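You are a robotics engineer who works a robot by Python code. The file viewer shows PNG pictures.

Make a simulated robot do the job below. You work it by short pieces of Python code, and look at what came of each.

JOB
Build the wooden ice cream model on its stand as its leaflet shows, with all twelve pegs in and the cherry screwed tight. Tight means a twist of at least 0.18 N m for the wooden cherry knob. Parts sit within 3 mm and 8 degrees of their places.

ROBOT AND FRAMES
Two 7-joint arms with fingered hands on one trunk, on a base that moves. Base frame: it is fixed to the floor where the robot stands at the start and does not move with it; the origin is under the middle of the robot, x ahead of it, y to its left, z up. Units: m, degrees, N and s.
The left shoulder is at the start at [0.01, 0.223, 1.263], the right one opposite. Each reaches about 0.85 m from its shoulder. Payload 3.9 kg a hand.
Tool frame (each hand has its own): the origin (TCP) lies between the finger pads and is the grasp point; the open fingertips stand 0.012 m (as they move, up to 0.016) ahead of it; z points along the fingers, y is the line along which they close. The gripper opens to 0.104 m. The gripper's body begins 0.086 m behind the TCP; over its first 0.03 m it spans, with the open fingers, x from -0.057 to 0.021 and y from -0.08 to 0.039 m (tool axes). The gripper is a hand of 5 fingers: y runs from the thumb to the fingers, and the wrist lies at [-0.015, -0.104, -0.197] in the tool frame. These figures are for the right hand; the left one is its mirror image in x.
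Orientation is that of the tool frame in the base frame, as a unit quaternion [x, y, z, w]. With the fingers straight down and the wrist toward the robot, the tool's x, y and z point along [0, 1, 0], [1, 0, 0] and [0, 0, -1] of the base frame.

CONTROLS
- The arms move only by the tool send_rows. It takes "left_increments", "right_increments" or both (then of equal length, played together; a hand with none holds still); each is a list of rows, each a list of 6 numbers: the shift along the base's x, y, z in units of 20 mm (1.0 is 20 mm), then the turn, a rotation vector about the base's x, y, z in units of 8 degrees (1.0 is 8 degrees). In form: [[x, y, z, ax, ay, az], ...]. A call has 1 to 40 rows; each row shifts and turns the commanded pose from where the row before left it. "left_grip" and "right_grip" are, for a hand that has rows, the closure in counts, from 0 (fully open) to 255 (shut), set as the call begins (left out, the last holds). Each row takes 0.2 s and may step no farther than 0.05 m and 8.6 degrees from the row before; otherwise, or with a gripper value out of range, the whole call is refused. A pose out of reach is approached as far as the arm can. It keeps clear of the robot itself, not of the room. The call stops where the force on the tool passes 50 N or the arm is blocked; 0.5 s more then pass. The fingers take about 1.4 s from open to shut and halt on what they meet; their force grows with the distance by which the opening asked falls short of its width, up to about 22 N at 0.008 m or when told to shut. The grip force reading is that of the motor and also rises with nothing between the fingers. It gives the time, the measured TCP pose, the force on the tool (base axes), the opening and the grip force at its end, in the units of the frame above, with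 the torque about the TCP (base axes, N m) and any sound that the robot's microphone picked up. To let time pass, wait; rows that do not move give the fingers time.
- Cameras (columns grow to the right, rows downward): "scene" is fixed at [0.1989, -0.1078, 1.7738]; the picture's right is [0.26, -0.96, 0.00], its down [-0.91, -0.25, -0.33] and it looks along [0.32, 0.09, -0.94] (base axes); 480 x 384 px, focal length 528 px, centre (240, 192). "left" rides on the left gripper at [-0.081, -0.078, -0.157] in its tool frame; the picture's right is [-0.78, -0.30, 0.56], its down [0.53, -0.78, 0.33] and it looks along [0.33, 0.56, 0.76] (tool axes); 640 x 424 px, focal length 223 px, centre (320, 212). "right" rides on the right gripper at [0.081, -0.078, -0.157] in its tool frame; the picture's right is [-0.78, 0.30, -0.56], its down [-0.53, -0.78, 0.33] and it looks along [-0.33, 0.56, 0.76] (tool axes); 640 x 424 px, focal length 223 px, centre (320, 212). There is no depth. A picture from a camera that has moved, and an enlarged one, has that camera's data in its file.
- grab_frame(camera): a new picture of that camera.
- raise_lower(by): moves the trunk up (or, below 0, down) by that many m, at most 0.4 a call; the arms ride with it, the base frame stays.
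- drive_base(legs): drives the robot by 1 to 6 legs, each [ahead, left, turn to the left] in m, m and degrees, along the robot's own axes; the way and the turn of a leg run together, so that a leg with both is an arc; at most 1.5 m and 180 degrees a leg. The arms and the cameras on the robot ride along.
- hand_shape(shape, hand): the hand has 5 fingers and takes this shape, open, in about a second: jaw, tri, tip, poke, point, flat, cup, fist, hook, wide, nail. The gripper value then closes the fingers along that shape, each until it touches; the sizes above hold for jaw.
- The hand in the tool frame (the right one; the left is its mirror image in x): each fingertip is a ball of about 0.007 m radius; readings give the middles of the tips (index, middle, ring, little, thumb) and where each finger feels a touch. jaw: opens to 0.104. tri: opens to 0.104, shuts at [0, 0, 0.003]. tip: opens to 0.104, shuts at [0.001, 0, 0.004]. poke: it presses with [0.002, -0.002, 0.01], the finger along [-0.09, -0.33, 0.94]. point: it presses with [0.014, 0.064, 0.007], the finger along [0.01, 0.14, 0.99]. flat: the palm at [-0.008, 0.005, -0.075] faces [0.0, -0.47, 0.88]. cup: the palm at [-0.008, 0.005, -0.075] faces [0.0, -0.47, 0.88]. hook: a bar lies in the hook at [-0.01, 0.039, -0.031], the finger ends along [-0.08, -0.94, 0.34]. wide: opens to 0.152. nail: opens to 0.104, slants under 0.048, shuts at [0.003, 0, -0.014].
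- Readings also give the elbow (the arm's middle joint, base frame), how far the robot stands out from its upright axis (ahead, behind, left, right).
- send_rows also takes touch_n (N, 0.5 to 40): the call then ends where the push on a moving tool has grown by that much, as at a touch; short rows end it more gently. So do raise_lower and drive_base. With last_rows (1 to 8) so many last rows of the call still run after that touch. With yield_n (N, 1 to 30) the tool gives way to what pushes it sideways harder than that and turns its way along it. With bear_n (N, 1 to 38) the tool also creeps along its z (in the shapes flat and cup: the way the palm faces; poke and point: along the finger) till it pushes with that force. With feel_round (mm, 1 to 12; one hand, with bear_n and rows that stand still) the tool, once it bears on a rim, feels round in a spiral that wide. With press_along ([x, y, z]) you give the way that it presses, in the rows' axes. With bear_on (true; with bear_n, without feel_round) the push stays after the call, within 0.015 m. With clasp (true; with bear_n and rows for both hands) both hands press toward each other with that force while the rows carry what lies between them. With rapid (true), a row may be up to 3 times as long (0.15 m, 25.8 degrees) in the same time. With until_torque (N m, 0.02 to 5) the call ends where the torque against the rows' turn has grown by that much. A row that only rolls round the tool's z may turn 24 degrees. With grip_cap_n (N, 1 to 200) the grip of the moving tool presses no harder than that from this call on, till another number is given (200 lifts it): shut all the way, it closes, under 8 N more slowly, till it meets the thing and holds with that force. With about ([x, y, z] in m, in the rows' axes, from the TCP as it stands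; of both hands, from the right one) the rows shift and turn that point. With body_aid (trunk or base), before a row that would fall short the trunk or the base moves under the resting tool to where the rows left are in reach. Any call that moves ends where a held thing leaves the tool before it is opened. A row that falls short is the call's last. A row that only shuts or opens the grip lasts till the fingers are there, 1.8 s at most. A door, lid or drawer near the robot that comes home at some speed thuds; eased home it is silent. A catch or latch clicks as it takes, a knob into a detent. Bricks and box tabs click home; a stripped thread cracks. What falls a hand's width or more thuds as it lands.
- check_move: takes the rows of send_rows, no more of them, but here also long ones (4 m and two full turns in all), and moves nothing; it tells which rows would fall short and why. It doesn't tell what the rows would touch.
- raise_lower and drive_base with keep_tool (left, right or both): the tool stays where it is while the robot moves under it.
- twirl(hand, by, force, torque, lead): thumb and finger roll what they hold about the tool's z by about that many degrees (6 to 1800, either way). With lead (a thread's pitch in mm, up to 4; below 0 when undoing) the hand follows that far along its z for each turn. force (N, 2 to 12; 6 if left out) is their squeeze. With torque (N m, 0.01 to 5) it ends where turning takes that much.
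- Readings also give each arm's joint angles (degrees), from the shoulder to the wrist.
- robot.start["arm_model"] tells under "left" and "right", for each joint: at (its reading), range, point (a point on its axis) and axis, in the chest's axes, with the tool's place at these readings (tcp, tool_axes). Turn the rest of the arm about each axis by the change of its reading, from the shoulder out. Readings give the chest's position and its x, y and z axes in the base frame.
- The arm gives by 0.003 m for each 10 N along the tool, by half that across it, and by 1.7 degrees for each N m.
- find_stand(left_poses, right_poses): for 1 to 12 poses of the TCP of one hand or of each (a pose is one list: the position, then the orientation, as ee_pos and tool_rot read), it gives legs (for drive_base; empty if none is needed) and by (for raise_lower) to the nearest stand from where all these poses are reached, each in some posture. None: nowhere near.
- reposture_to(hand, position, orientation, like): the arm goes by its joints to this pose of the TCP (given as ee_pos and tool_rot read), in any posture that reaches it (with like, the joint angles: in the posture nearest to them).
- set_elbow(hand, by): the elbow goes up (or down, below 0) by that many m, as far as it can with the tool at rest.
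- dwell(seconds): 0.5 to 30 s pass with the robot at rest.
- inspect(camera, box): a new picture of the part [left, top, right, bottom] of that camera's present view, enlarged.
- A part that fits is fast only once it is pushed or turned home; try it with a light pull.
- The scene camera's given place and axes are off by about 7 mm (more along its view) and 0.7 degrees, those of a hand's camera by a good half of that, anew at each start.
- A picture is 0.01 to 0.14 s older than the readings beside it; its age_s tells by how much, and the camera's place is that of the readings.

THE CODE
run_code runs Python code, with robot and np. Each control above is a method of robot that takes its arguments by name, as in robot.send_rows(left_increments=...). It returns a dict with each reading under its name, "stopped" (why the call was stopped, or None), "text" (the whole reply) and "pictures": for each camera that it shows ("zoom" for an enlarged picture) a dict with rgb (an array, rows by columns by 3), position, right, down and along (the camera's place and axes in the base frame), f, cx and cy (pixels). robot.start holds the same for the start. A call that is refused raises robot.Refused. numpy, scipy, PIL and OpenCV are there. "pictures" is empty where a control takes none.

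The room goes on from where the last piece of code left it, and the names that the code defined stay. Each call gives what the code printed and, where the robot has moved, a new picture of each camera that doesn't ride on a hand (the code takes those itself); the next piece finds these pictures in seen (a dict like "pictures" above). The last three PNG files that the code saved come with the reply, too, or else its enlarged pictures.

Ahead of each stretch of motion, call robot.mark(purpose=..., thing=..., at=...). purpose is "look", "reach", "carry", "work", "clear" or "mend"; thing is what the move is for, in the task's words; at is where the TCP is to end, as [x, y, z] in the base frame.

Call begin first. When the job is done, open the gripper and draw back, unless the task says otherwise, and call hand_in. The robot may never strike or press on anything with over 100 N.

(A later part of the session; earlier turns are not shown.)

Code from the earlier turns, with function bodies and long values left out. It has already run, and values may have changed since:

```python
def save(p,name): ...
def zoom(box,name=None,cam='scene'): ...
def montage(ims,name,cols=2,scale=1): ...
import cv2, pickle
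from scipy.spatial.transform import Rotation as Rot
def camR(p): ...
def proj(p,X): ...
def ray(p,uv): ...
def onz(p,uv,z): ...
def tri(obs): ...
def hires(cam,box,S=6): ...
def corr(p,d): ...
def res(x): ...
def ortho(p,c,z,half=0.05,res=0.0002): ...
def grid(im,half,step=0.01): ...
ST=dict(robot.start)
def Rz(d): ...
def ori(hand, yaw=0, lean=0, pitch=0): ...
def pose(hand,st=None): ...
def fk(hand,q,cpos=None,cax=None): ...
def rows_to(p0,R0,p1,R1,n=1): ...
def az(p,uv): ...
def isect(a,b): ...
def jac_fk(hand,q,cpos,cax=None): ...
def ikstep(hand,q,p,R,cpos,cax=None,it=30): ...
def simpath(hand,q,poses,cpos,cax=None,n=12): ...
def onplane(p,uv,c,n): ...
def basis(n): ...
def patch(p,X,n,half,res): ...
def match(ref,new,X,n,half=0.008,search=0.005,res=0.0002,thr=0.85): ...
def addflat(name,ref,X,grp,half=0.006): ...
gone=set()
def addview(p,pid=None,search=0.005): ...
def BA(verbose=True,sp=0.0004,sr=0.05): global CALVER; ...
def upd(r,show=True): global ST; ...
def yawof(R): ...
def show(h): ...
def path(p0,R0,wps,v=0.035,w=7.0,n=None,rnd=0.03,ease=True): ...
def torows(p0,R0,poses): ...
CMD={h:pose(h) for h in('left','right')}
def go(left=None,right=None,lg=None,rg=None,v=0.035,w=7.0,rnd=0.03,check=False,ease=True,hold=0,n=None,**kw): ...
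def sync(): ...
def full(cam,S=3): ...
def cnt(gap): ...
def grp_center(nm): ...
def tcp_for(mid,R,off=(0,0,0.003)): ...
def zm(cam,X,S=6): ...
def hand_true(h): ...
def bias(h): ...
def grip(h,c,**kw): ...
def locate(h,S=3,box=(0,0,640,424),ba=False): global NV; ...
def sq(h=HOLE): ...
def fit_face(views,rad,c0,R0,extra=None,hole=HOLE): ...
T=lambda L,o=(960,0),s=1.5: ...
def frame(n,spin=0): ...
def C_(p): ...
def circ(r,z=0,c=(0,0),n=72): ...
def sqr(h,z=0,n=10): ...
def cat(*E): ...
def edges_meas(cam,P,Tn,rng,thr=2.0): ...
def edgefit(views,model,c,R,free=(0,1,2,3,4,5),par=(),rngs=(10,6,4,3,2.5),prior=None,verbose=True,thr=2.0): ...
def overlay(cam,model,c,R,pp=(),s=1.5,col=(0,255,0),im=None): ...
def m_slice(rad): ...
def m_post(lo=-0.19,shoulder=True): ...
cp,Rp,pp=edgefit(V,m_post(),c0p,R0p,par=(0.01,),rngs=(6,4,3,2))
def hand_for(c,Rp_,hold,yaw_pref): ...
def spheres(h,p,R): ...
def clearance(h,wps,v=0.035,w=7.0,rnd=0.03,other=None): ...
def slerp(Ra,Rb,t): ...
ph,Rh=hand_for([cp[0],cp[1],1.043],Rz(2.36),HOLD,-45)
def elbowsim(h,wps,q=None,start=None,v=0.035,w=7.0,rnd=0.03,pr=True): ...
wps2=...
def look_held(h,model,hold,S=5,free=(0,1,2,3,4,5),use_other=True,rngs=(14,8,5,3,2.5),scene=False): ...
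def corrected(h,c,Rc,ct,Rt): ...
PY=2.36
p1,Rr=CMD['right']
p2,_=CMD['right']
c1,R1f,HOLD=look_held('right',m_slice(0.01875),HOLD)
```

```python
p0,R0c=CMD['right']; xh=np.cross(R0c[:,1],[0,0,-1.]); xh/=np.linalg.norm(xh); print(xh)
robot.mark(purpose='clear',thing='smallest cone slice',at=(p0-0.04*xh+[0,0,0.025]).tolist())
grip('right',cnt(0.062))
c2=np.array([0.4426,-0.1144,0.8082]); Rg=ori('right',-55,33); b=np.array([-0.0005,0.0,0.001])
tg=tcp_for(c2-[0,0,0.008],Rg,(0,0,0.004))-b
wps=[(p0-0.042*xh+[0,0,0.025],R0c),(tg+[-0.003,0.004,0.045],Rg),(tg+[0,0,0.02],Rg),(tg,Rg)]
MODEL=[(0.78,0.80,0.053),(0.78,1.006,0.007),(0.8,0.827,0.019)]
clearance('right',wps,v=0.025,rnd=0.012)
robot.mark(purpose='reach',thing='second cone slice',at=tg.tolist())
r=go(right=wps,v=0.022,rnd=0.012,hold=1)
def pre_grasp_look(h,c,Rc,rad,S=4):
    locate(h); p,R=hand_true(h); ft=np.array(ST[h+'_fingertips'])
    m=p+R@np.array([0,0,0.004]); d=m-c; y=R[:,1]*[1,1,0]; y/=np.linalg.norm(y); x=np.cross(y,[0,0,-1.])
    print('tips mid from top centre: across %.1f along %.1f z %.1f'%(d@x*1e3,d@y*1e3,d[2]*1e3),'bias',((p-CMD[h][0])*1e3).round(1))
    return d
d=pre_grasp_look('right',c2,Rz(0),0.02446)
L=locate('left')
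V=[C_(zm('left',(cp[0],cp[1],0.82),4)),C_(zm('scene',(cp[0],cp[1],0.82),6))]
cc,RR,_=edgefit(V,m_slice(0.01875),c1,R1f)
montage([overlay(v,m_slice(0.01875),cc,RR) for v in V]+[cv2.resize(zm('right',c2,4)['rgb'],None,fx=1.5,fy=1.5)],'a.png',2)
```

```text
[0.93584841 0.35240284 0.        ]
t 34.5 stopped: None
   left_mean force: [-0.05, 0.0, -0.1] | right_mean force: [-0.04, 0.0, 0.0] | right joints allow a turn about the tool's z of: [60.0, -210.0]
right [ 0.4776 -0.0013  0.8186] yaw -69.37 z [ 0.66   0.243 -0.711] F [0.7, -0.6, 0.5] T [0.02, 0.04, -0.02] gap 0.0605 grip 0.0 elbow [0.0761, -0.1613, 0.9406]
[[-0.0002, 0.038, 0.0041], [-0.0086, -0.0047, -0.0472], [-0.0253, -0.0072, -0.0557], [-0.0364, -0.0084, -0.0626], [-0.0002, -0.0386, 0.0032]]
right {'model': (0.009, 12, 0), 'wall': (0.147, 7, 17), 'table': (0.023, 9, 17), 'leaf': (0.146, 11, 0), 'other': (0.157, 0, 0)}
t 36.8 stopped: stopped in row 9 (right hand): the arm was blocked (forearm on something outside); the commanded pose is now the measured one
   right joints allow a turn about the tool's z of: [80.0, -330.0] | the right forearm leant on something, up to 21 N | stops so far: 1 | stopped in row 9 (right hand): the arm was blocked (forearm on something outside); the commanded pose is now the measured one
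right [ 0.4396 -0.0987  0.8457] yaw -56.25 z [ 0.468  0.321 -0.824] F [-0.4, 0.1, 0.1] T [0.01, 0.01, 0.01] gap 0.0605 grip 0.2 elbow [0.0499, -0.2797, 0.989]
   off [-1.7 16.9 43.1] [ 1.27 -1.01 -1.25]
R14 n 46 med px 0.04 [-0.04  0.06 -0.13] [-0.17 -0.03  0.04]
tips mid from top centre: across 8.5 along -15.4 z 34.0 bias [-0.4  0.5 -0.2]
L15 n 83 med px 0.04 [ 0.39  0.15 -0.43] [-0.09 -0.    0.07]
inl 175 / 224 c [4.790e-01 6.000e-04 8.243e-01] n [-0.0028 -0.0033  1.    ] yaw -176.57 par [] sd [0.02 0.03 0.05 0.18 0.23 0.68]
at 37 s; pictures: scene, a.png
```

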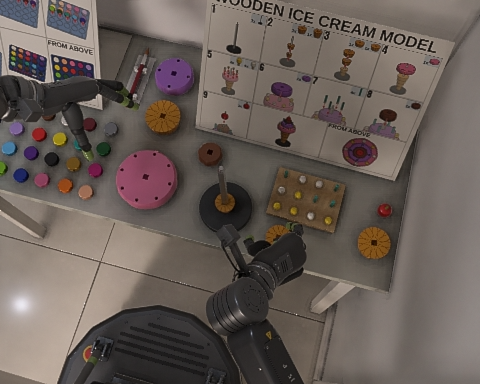

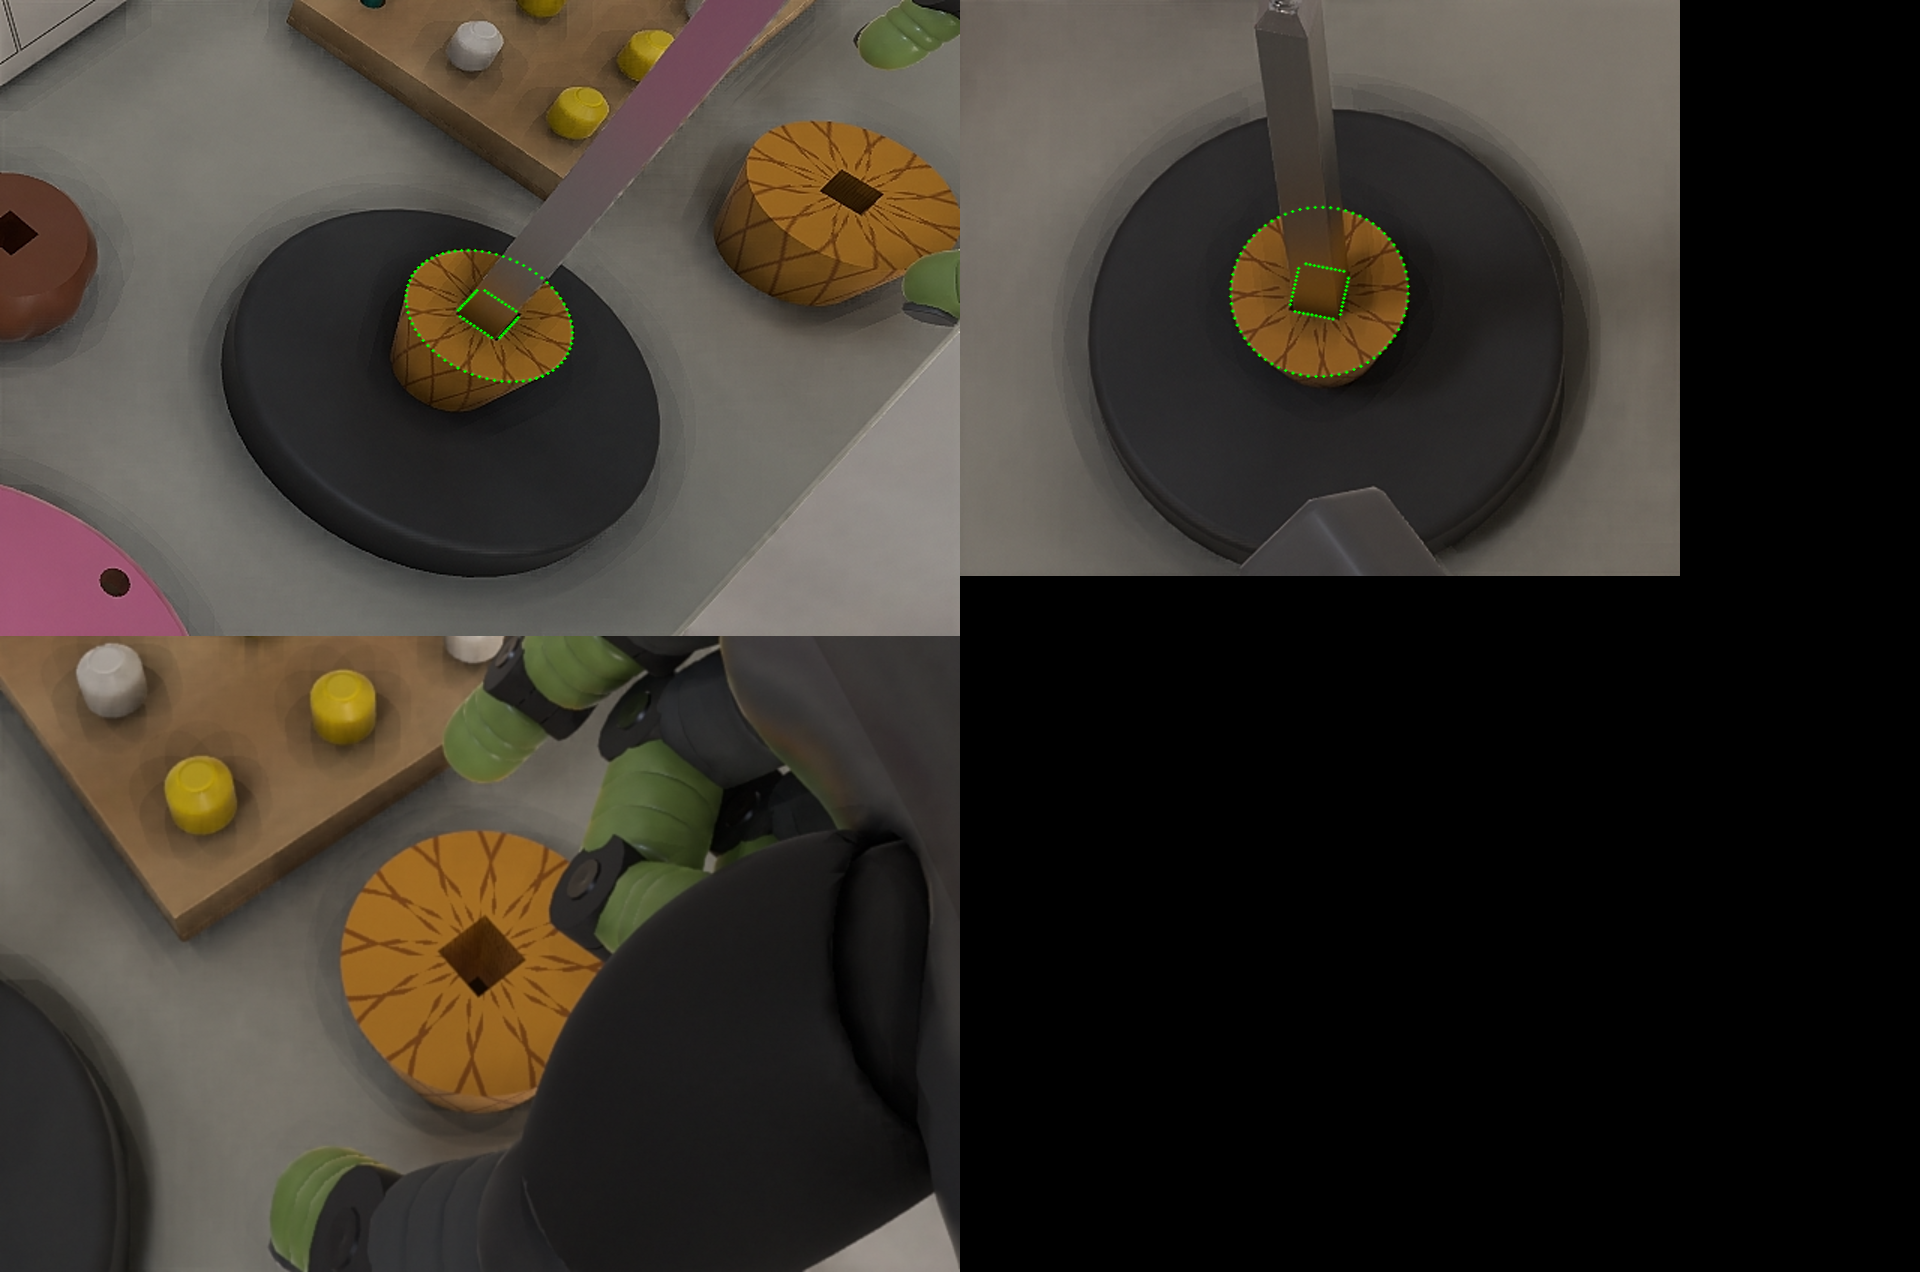

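```python
robot.mark(purpose='mend',thing='right forearm away from the wall',at=CMD['right'][0].tolist())
r=upd(robot.drive_base(legs=[[0.005,0.111,-18]],keep_tool='both')); sync()
show('left');show('right'); print(ST['robot x, y, heading'],ST['stands out'],ST['chest position'],ST['right_joint angles'],ST['left_joint angles'])
d=pre_grasp_look('right',c2,Rz(0),0.02446)
save(robot.grab_frame(camera='scene')['pictures']['scene'],'a.png')
```

```text
t 40.0 stopped: None
   the right forearm leant on something, up to 6 N | stops so far: 1
left [0.5181 0.2116 0.9506] yaw -20.39 z [-0.174 -0.471 -0.865] F [-0.1, 0.3, -0.2] T [-0.01, -0.02, 0.0] gap 0.1037 grip 0.0 elbow [0.3538, 0.6374, 1.1]
right [ 0.439  -0.0994  0.8441] yaw -56.44 z [ 0.468  0.316 -0.825] F [0.1, -0.1, 0.1] T [-0.01, 0.01, 0.0] gap 0.0605 grip 0.1 elbow [-0.0047, -0.1916, 1.0077]
[0.0745, 0.2312, -17.8] [0.508, 0.312, 0.551, 0.502] [0.045, 0.2382, 1.2634] [6.6, 39.6, -35.8, 112.1, -1.2, -57.9, 101.9] [35.9, 53.0, -54.3, 119.3, 41.2, -50.9, 68.6]
R16 n 46 med px 0.05 [-0.    0.49  0.67] [-0.09 -0.07 -0.07]
tips mid from top centre: across 7.7 along -14.8 z 31.6 bias [-0.1  0.3 -1. ]
at 40 s; pictures: scene, a.png
```

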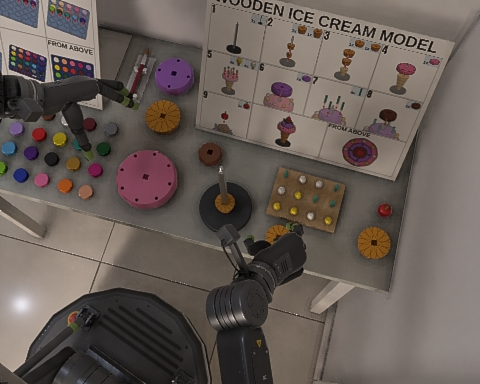

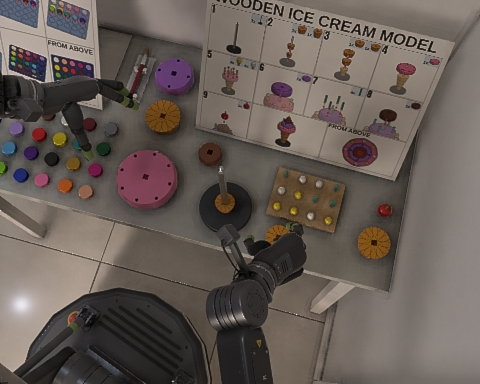

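```python
r=upd(robot.set_elbow(hand='right',by=-0.045)); sync(); show('right')
tg=tcp_for(c2-[0,0,0.008],Rg,(0,0,0.004))-[0,0,0.0005]
robot.mark(purpose='reach',thing='second cone slice',at=tg.tolist())
r=go(right=[(tg+[0,0,0.025],Rg),(tg,Rg)],v=0.015,rnd=0.006,hold=1)
d=pre_grasp_look('right',c2,Rz(0),0.02446)
```

```text
t 41.0 stopped: None
   stops so far: 1
right [ 0.4382 -0.0976  0.8449] yaw -56.41 z [ 0.467  0.318 -0.825] F [0.3, 0.2, -0.3] T [-0.03, 0.03, -0.01] gap 0.0605 grip 0.0 elbow [-0.0205, -0.1179, 0.9651]
t 43.3 stopped: None
   right joints allow a turn about the tool's z of: [110.0, -330.0] | stops so far: 1
right [ 0.4424 -0.1161  0.804 ] yaw -55.0 z [ 0.449  0.309 -0.838] F [-0.6, -0.2, -0.4] T [-0.02, -0.02, 0.01] gap 0.0605 grip 0.1 elbow [-0.0162, -0.1194, 0.9696]
   off [ 1.6 -0.5  0.9] [-0.23 -0.22 -0.  ]
R17 n 37 med px 0.07 [ 1.66 -0.1   0.75] [-0.01 -0.05 -0.04]
tips mid from top centre: across -0.3 along 2.2 z -8.1 bias [ 1.  -2.   0.4]
at 43 s; pictures: scene, 539_zoom.png, 540_zoom.png, 541_zoom.png
```

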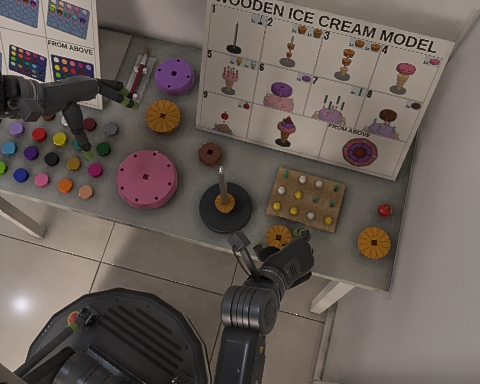

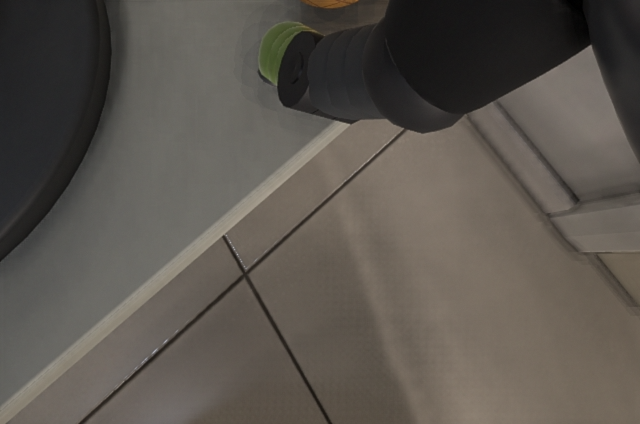

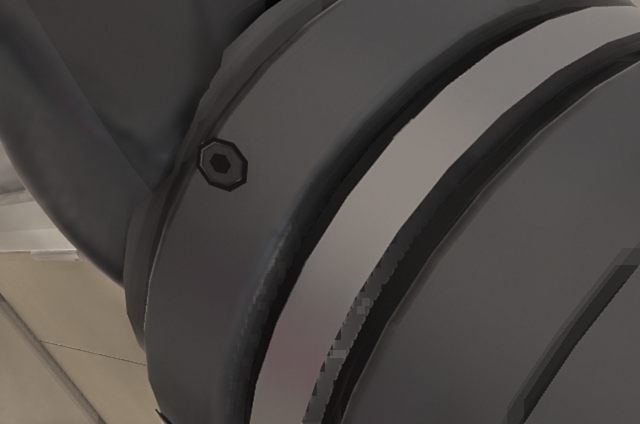

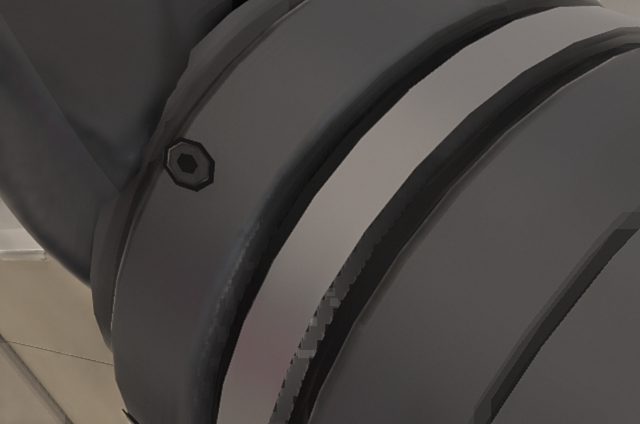

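```python
r=grip('right',cnt(0.0422),grip_cap_n=5)
def held_now(h,model,c,Rc,S=4,free=(0,1,2,3,4,5),other=True,relocate=True):
    if relocate: locate(h)
    p,R=hand_true(h); V=[C_(zm(h,c,S))]
    if other:
        o='left' if h=='right' else 'right'; locate(o); V.append(C_(zm(o,c,6)))
    c2_,R2_,_=edgefit(V,model,c,Rc,free=free,rngs=(14,8,5,3,2.5))
    montage([overlay(v,model,c2_,R2_) for v in V],'a.png',2)
    return c2_,R2_,(R.T@(c2_-p),R.T@R2_)
cc,RR,HOLD=held_now('right',m_slice(0.02446),c2+[0.001,-0.0015,0],Rz(0))
print(HOLD)
```

```text
t 44.8 stopped: None
   left_mean force: [-0.24, -0.09, -0.07] | right_mean force: [-0.05, 0.13, 0.05] | right_touch: [[0.0001, 0.021, 0.0032], -, -, -, [0.001, -0.0235, 0.0014]] | right joints allow a turn about the tool's z of: [110.0, -330.0] | stops so far: 1
right [ 0.4424 -0.1162  0.8038] yaw -54.98 z [ 0.446  0.308 -0.84 ] F [-0.4, 0.2, 0.4] T [0.01, 0.01, 0.01] gap 0.0406 grip 1.7 elbow [-0.0162, -0.1194, 0.9696]
[[0.0003, 0.0275, 0.0036], [-0.0095, -0.0044, -0.0528], [-0.0251, -0.0066, -0.0602], [-0.0358, -0.0073, -0.0654], [-0.0001, -0.0303, 0.0024]]
R18 n 37 med px 0.15 [ 2.26 -0.51  0.98] [-0.04 -0.14 -0.11]
L19 n 81 med px 0.06 [-0.76 -1.23  0.82] [-0.04 -0.08 -0.02]
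inl 204 / 224 c [ 0.4426 -0.1143  0.808 ] n [ 0.0014 -0.0023  1.    ] yaw -0.26 par [] sd [0.02 0.03 0.04 0.1  0.13 0.46]
(array([ 0.00487174, -0.00276259, -0.00240323]), array([[ 0.68241612,  0.48985616,  0.54253957],
       [ 0.57998149, -0.8146076 ,  0.00599372],
       [ 0.44489292,  0.31057269, -0.84000887]]))
at 45 s; pictures: scene, a.png
```

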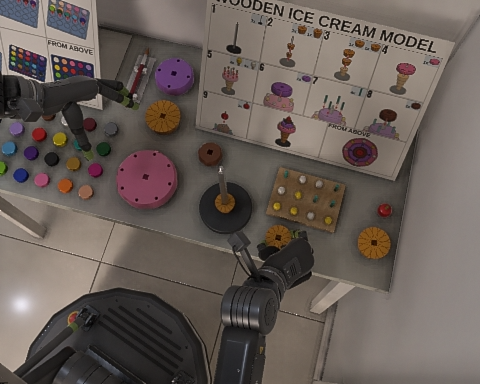

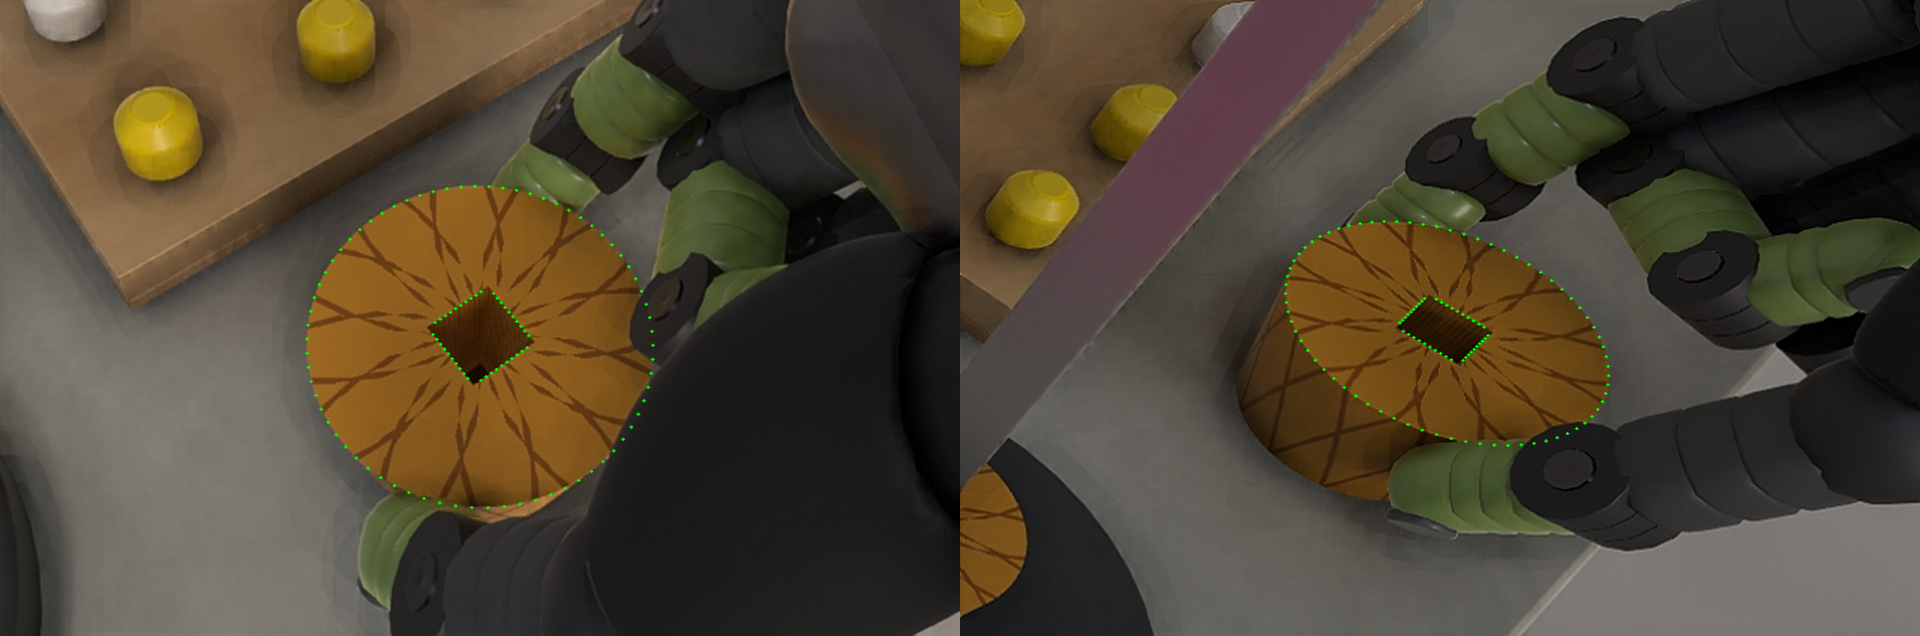

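```python
gone.add('s2')
r=grip('right',cnt(0.038),grip_cap_n=5)
if ST['right_grasp_force']>2.5 and ST['right_finger_gap']>0.036:
    ph,Rh=hand_for([cp[0],cp[1],1.042],Rz(PY),HOLD,-55)
    p0,R0c=CMD['right']
    wps=[(p0+[0,0,0.04],R0c),((0.46,-0.075,1.0),Rh),(ph+[-0.005,-0.03,0.012],Rh),(ph+[0,0,0.005],Rh),(ph,Rh)]
    clearance('right',wps,rnd=0.015); elbowsim('right',wps,rnd=0.015)
    robot.mark(purpose='carry',thing='second cone slice',at=ph.tolist())
    r=go(right=wps,rnd=0.015,v=0.03,hold=1)
    cc,RR,HOLD=look_held('right',m_slice(0.02446),HOLD,S=4)
```

```text
t 45.6 stopped: None
   left_mean force: [0.11, -0.07, -0.05] | right_mean force: [-0.07, 0.07, -0.2] | right_touch: [[0.0005, 0.0222, 0.0039], -, -, -, [0.0001, -0.0239, 0.0022]] | right joints allow a turn about the tool's z of: [110.0, -330.0] | stops so far: 1
right [ 0.4423 -0.1162  0.8039] yaw -54.98 z [ 0.446  0.308 -0.84 ] F [0.2, 0.2, -0.1] T [0.0, -0.02, -0.02] gap 0.0386 grip 3.7 elbow [-0.0162, -0.1194, 0.9696]
[[0.0003, 0.0275, 0.0036], [-0.0095, -0.0031, -0.0561], [-0.0253, -0.005, -0.0633], [-0.0371, -0.0064, -0.0682], [-0.0001, -0.0303, 0.0024]]
right {'model': (0.044, 12, 19), 'wall': (0.147, 7, 1), 'table': (0.027, 9, 0), 'leaf': (0.156, 11, 0), 'other': (0.153, 0, 19)}
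elbow y [-0.122 -0.129 -0.135 -0.139 -0.143 -0.146 -0.147 -0.14  -0.128 -0.114
 -0.112] 
end q [  26.   17.  -30.  128.    3. -100.   80.] elbow [ 0.133 -0.112  0.986] max err 0.0001
t 48.7 stopped: None
   right_touch: [[0.001, 0.0221, 0.003], -, -, -, [0.0001, -0.0244, 0.0013]] | right joints allow a turn about the tool's z of: [20.0, -90.0] | stops so far: 1
right [ 0.4801 -0.0044  1.038 ] yaw -52.2 z [ 0.434  0.326 -0.84 ] F [0.1, -0.1, -0.1] T [0.02, 0.0, -0.01] gap 0.0397 grip 4.8 elbow [0.1335, -0.1115, 0.9839]
   off [ 1.4 -0.8  0.6] [-0.19 -0.13 -0.01]
R20 n 82 med px 0.05 [1.01 0.21 0.51] [-0.04 -0.04 -0.03]
L21 n 76 med px 0.05 [-0.86 -0.04  0.96] [-0.02  0.04 -0.02]
bias [ 0.85 -1.52  0.09] [-0.16 -0.1   0.03]
inl 188 / 224 c [ 0.4805 -0.0019  1.0421] n [-0.0081  0.0125  0.9999] yaw 3.08 par [] sd [0.02 0.02 0.02 0.04 0.07 0.45]
slip mm [-0.08  0.81 -0.04] deg [-0.18 -0.06 -0.94]
at 49 s; pictures: scene, a.png
```

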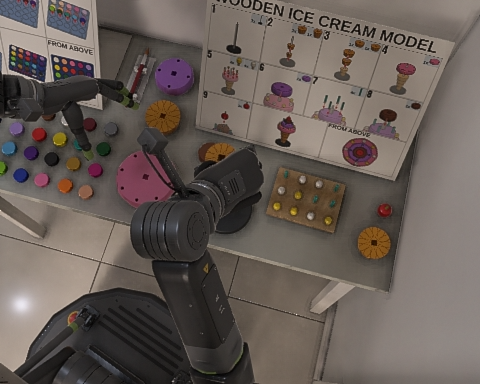

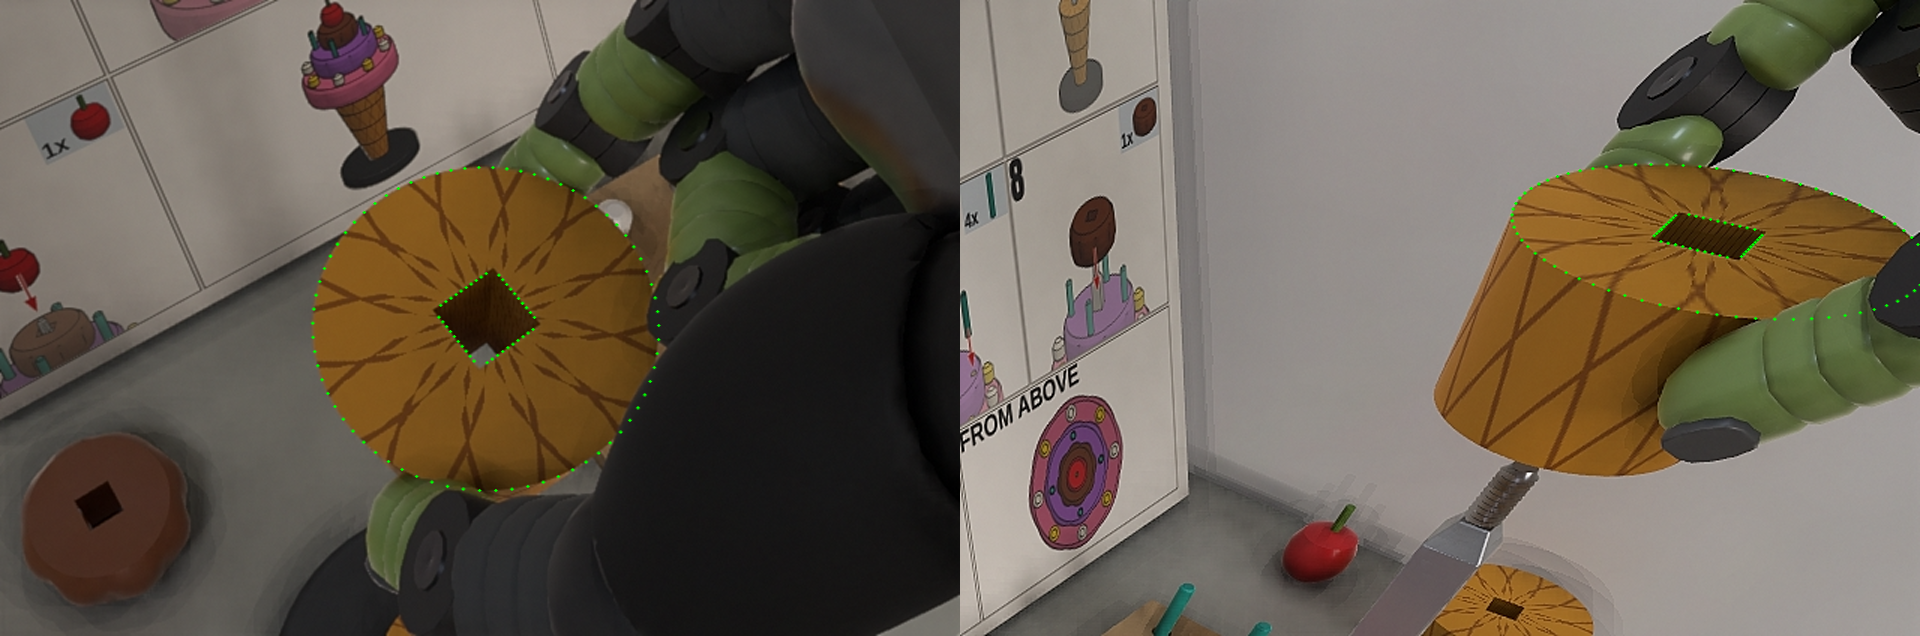

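```python
def thread(h,name,model,cc,RR,seat,ztop=1.039,depth=0.053,S=4,touch=2.5):
    global HOLD
    p1,Rr=corrected(h,cc,RR,[cp[0],cp[1],ztop],Rz(PY))
    robot.mark(purpose='carry',thing=name,at=(p1+[0,0,seat-ztop]).tolist())
    r=go(**{h:[(p1,Rr),(p1+[0,0,-depth],Rr)]},v=0.005,rnd=0.001,ease=False,touch_n=touch)
    c,R,new=look_held(h,model,HOLD,S=S)
    ok=(not r['stopped']) and abs(c[2]-(ztop-depth))<0.003 and R[2,2]>0.999
    HOLD=new
    return ok,c,R
def slide(h,c,seat,gapz=0.001,v=0.014):
    p1,Rr=CMD[h]
    return go(**{h:[(p1+[0,0,seat+gapz-c[2]],Rr)]},v=v,hold=1)
ok,cc,RR=thread('right','second cone slice',m_slice(0.02446),cc,RR,0.8528)
print(ok)
if ok:
    slide('right',cc,0.8528)
    cc,RR,HOLD=look_held('right',m_slice(0.02446),HOLD,S=4)
```

```text
t 51.6 stopped: None
   right_touch: [[0.0007, 0.0216, 0.0033], -, -, -, [0.0008, -0.0234, 0.0021]] | right joints allow a turn about the tool's z of: [30.0, -80.0] | stops so far: 1
right [ 0.4786 -0.0012  0.9817] yaw -52.79 z [ 0.431  0.335 -0.838] F [-1.2, -0.7, -0.6] T [-0.02, 0.01, 0.02] gap 0.0397 grip 4.9 elbow [0.0963, -0.108, 0.9726]
   off [1.2 0.2 0.4] [ 0.01 -0.21  0.12]
R22 n 81 med px 0.04 [1.22 0.64 1.16] [-0.03 -0.06 -0.01]
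L23 n 74 med px 0.04 [-1.02 -0.08  1.  ] [-0.04  0.05 -0.02]
bias [ 0.62 -0.72 -0.89] [ 0.07 -0.2   0.16]
inl 155 / 224 c [4.798e-01 8.000e-04 9.858e-01] n [ 0.0073 -0.0016  1.    ] yaw 2.35 par [] sd [0.03 0.03 0.03 0.07 0.1  0.71]
slip mm [ 0.84  0.73 -0.41] deg [ 0.09 -0.49  0.24]
True
t 54.5 stopped: None
   right_touch: [[0.0, 0.0225, 0.0034], -, -, -, [0.0011, -0.0236, 0.0018]] | right joints allow a turn about the tool's z of: [70.0, -350.0] | stops so far: 1
right [ 0.4794 -0.0017  0.8499] yaw -52.5 z [ 0.429  0.337 -0.838] F [0.6, -0.4, -0.7] T [0.04, 0.03, 0.03] gap 0.0393 grip 4.2 elbow [0.0408, -0.0974, 0.955]
   off [ 2.  -0.3  0.7] [ 0.03 -0.12  0.41]
R24 n 57 med px 0.06 [ 0.87 -0.36 -0.91] [-0.04 -0.08  0.01]
L25 n 76 med px 0.05 [-0.93 -0.03  1.01] [-0.02  0.04 -0.02]
bias [ 1.42 -0.59  1.6 ] [ 0.11 -0.13  0.45]
inl 165 / 224 c [0.4795 0.0009 0.854 ] n [ 0.0244 -0.0041  0.9997] yaw 2.31 par [] sd [0.03 0.03 0.07 0.14 0.18 0.64]
slip mm [-1.97 -0.6   1.46] deg [ 0.35 -0.66  0.62]
at 55 s; pictures: scene, a.png
```

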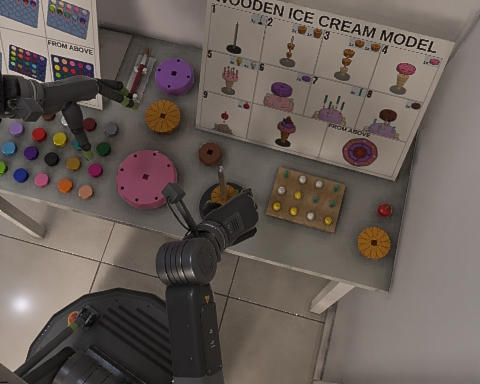

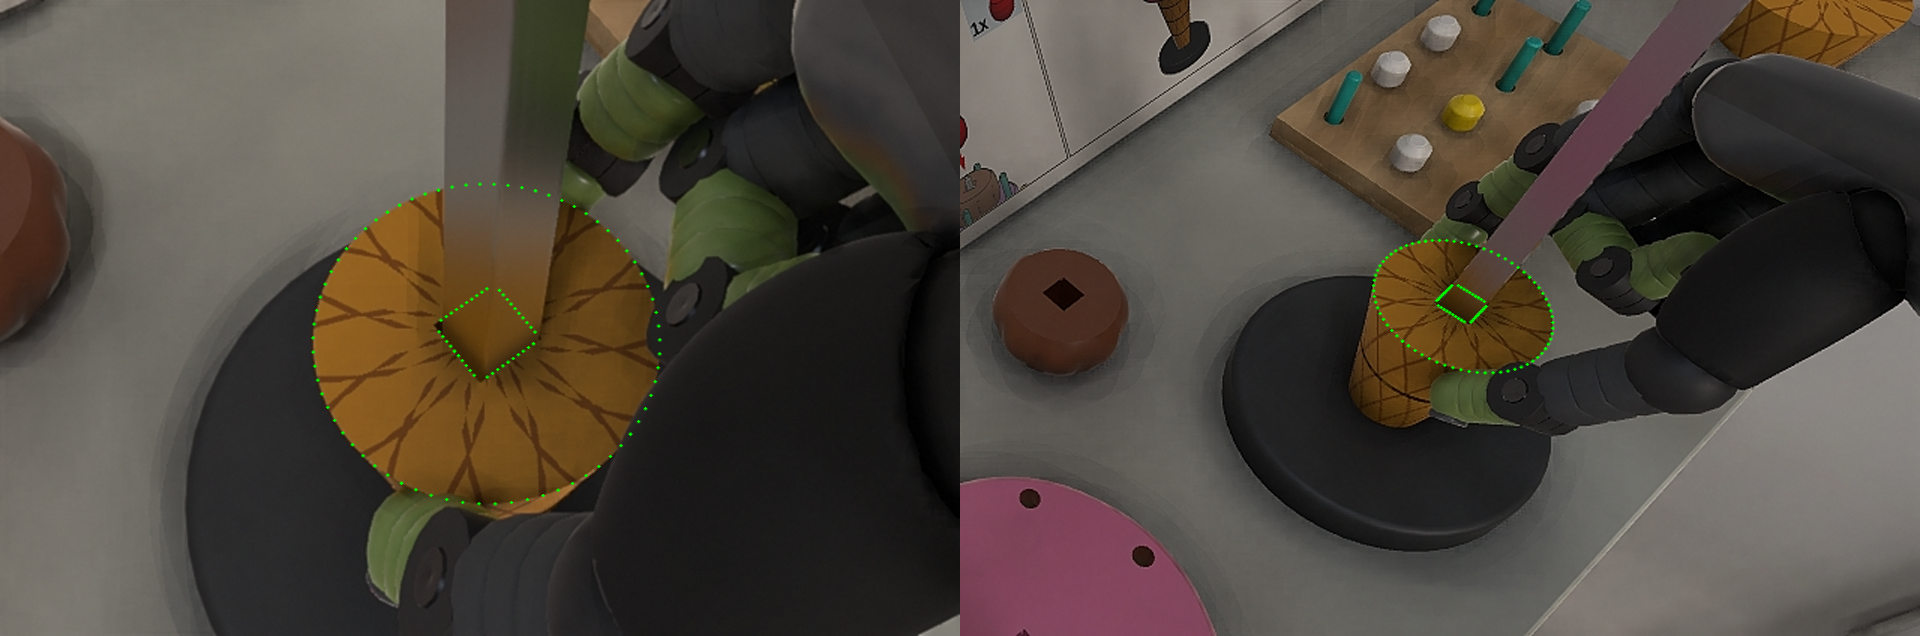

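```python
def xh_of(h,R):
    x=np.cross(R[:,1],[0,0,-1.]); x/=np.linalg.norm(x); return x if h=='right' else -x
p0,R0c=CMD['right']; xh=xh_of('right',R0c)
c3=np.array([0.4794,-0.2893,0.8082]); Rg=ori('right',-128,33); BR=np.array([0.0012,-0.0012,0.0005])
tg=tcp_for(c3-[0,0,0.008],Rg,(0,0,0.004))-BR
wps=[(p0-0.048*xh+[0,0,0.012],R0c),((0.45,-0.16,0.875),slerp(R0c,Rg,0.45)),(tg+[0,0.012,0.055],Rg),(tg+[0,0,0.035],Rg)]
MODEL=[(0.78,0.797,0.053),(0.78,1.006,0.007),(0.8,0.853,0.025)]
clearance('right',wps,v=0.03,rnd=0.015); elbowsim('right',wps+[(tg,Rg)],rnd=0.015)
r=go(right=wps+[(tg,Rg)],rnd=0.015,check=True)
```

```text
right {'model': (0.008, 12, 0), 'wall': (0.022, 11, 28), 'table': (0.058, 9, 28), 'leaf': (0.133, 12, 28), 'other': (0.161, 0, 0)}
elbow y [-0.101 -0.116 -0.121 -0.116 -0.11  -0.105 -0.101 -0.094 -0.087 -0.081
 -0.077 -0.074 -0.073 -0.076 -0.074 -0.073] 
end q [ 25.   8. -12.  67. -35. -84. 132.] elbow [ 0.149 -0.073  0.978] max err 0.0
16 every row is in reach
right fingertips at the last pose, as now bent (base frame): [[0.463, -0.31, 0.8], [0.449, -0.261, 0.845], [0.437, -0.249, 0.842], [0.427, -0.24, 0.841], [0.497, -0.265, 0.8]]
at 55 s; pictures: scene
```

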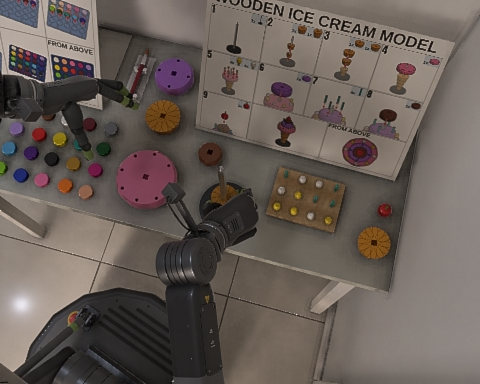

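```python
robot.mark(purpose='clear',thing='second cone slice',at=wps[0][0].tolist())
grip('right',cnt(0.070))
robot.mark(purpose='reach',thing='third cone slice',at=tg.tolist())
r=go(right=wps,v=0.03,rnd=0.015,hold=1)
d=pre_grasp_look('right',c3,Rz(0),0.0302)
V=[C_(zm('right',c3,3)),C_(zm('scene',c3,6))]
cc,RR,_=edgefit(V,m_slice(0.0302),c3,Rz(6.47),free=(0,1,2,5))
locate('left')
v2=[C_(zm('left',(cp[0],cp[1],0.85),4)),C_(zm('scene',(cp[0],cp[1],0.85),6))]
c_,R_,_=edgefit(v2,m_slice(0.02446),(cp[0],cp[1],0.8528),Rz(2.3))
montage([overlay(v,m_slice(0.0302),cc,RR) for v in V]+[overlay(v,m_slice(0.02446),c_,R_) for v in v2],'a.png',2)
```

```text
t 56.1 stopped: None
   left_mean force: [-0.13, 0.06, 0.23] | right_mean force: [-0.28, 0.15, 0.11] | right joints allow a turn about the tool's z of: [70.0, -350.0] | stops so far: 1
right [ 0.4795 -0.002   0.8502] yaw -52.68 z [ 0.431  0.335 -0.838] F [-0.5, -0.4, 1.2] T [0.01, 0.0, -0.01] gap 0.0742 grip 0.1 elbow [0.0414, -0.096, 0.9565]
[[-0.001, 0.042, 0.0054], [-0.0085, -0.0047, -0.0477], [-0.0251, -0.0054, -0.0563], [-0.0356, -0.008, -0.0617], [-0.0006, -0.0437, 0.0032]]
t 59.7 stopped: None
   right joints allow a turn about the tool's z of: [180.0, -360.0] | stops so far: 1
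right [ 0.4789 -0.2881  0.8383] yaw -127.96 z [ 0.43  -0.34  -0.836] F [0.6, -0.2, -0.7] T [0.01, -0.04, 0.0] gap 0.0742 grip 0.0 elbow [0.1463, -0.0905, 0.9849]
   off [ 2.4 -1.3  0.2] [-0.36 -0.07  0.04]
R26 few 3
tips mid from top centre: across 1.1 along -0.6 z 26.8 bias [ 2.4 -1.3  0.2]
inl 103 / 224 c [ 0.4808 -0.2906  0.8047] n [0. 0. 1.] yaw 7.72 par [] sd [0.04 0.07 0.15 1.2 ]
L27 n 76 med px 0.05 [-0.93 -0.    1.02] [-0.02  0.04 -0.02]
inl 159 / 224 c [4.793e-01 7.000e-04 8.521e-01] n [-0.0064 -0.003   1.    ] yaw 1.77 par [] sd [0.03 0.03 0.05 0.14 0.19 0.84]
at 60 s; pictures: scene, a.png
```

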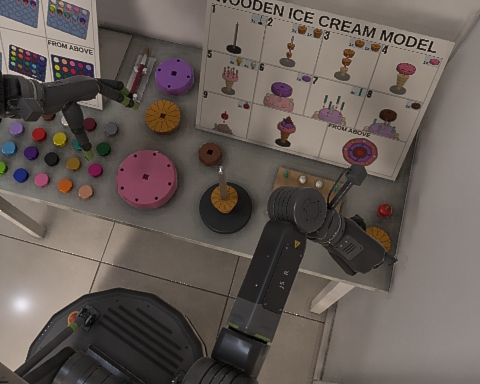

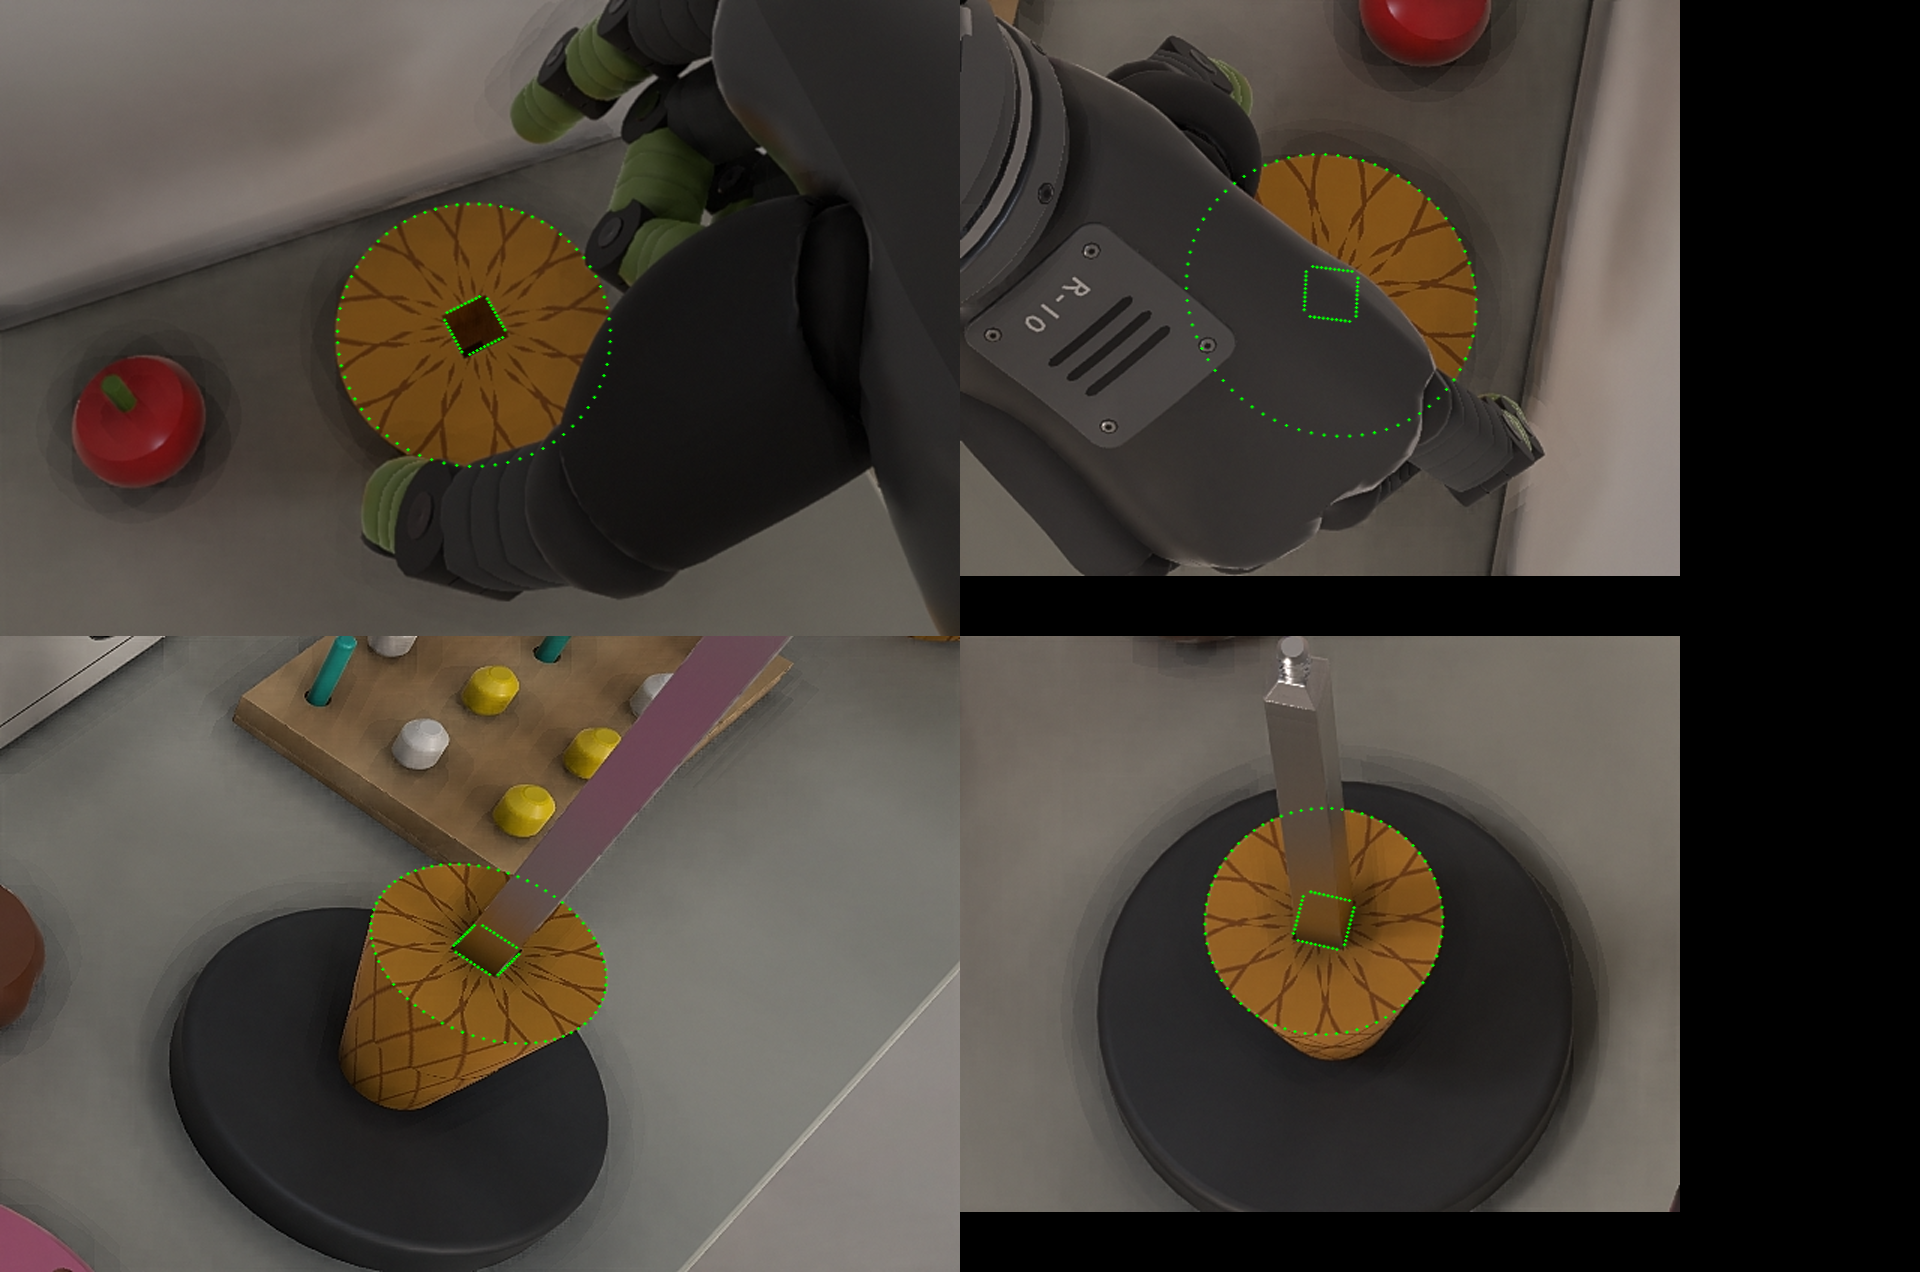

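```python
cc,RR,_=edgefit(V[:1],m_slice(0.0302),cc,RR,free=(0,1,2,5))
b=bias('right'); tg=tcp_for(cc-[0,0,0.008],Rg,(0,0,0.004))-b; print(tg,CMD['right'][0])
r=go(right=[(tg+[0,0,0.02],Rg),(tg,Rg)],v=0.012,rnd=0.005)
r=grip('right',cnt(0.0495),grip_cap_n=5)
gone.add('s3')
cc,RR,HOLD=held_now('right',m_slice(0.0302),cc,RR,S=3,other=False,free=(0,1,2,5))
print(HOLD)
```

```text
inl 86 / 112 c [ 0.4815 -0.2891  0.808 ] n [0. 0. 1.] yaw 6.94 par [] sd [0.04 0.1  0.24 0.64]
[ 0.47732888 -0.28643652  0.80313847] [ 0.47648327 -0.28675875  0.83805468]
t 61.4 stopped: None
   right joints allow a turn about the tool's z of: [180.0, -360.0] | stops so far: 1
right [ 0.4795 -0.2873  0.8042] yaw -127.82 z [ 0.431 -0.34  -0.836] F [0.3, 0.1, -0.2] T [-0.01, 0.03, 0.02] gap 0.0742 grip 0.1 elbow [0.1497, -0.0795, 0.9826]
   off [ 2.2 -0.9  1.1] [-0.38 -0.03  0.18]
t 63.0 stopped: None
   left_mean force: [0.04, 0.0, 0.06] | right_mean force: [0.04, -0.04, -0.26] | right_touch: [[0.0013, 0.0291, 0.003], -, -, -, [0.0016, -0.0292, 0.0022]] | right joints allow a turn about the tool's z of: [180.0, -360.0] | stops so far: 1
right [ 0.4794 -0.2875  0.8041] yaw -127.82 z [ 0.431 -0.34  -0.836] F [-0.2, -0.5, -0.1] T [-0.01, 0.01, 0.01] gap 0.0527 grip 4.6 elbow [0.1497, -0.0795, 0.9826]
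[[0.0001, 0.0339, 0.0048], [-0.0075, -0.0044, -0.0553], [-0.0234, -0.007, -0.0623], [-0.0355, -0.0077, -0.068], [0.0001, -0.0337, 0.0024]]
R28 few 0
inl 91 / 112 c [ 0.4811 -0.2879  0.8091] n [0. 0. 1.] yaw 7.27 par [] sd [0.03 0.08 0.16 0.57]
(array([ 0.00409828, -0.00067829, -0.0033011 ]), array([[ 0.59231981, -0.59034981,  0.54831044],
       [-0.70820362, -0.70599105,  0.00492668],
       [ 0.3841938 , -0.39123361, -0.83626036]]))
at 63 s; pictures: scene, a.png
```

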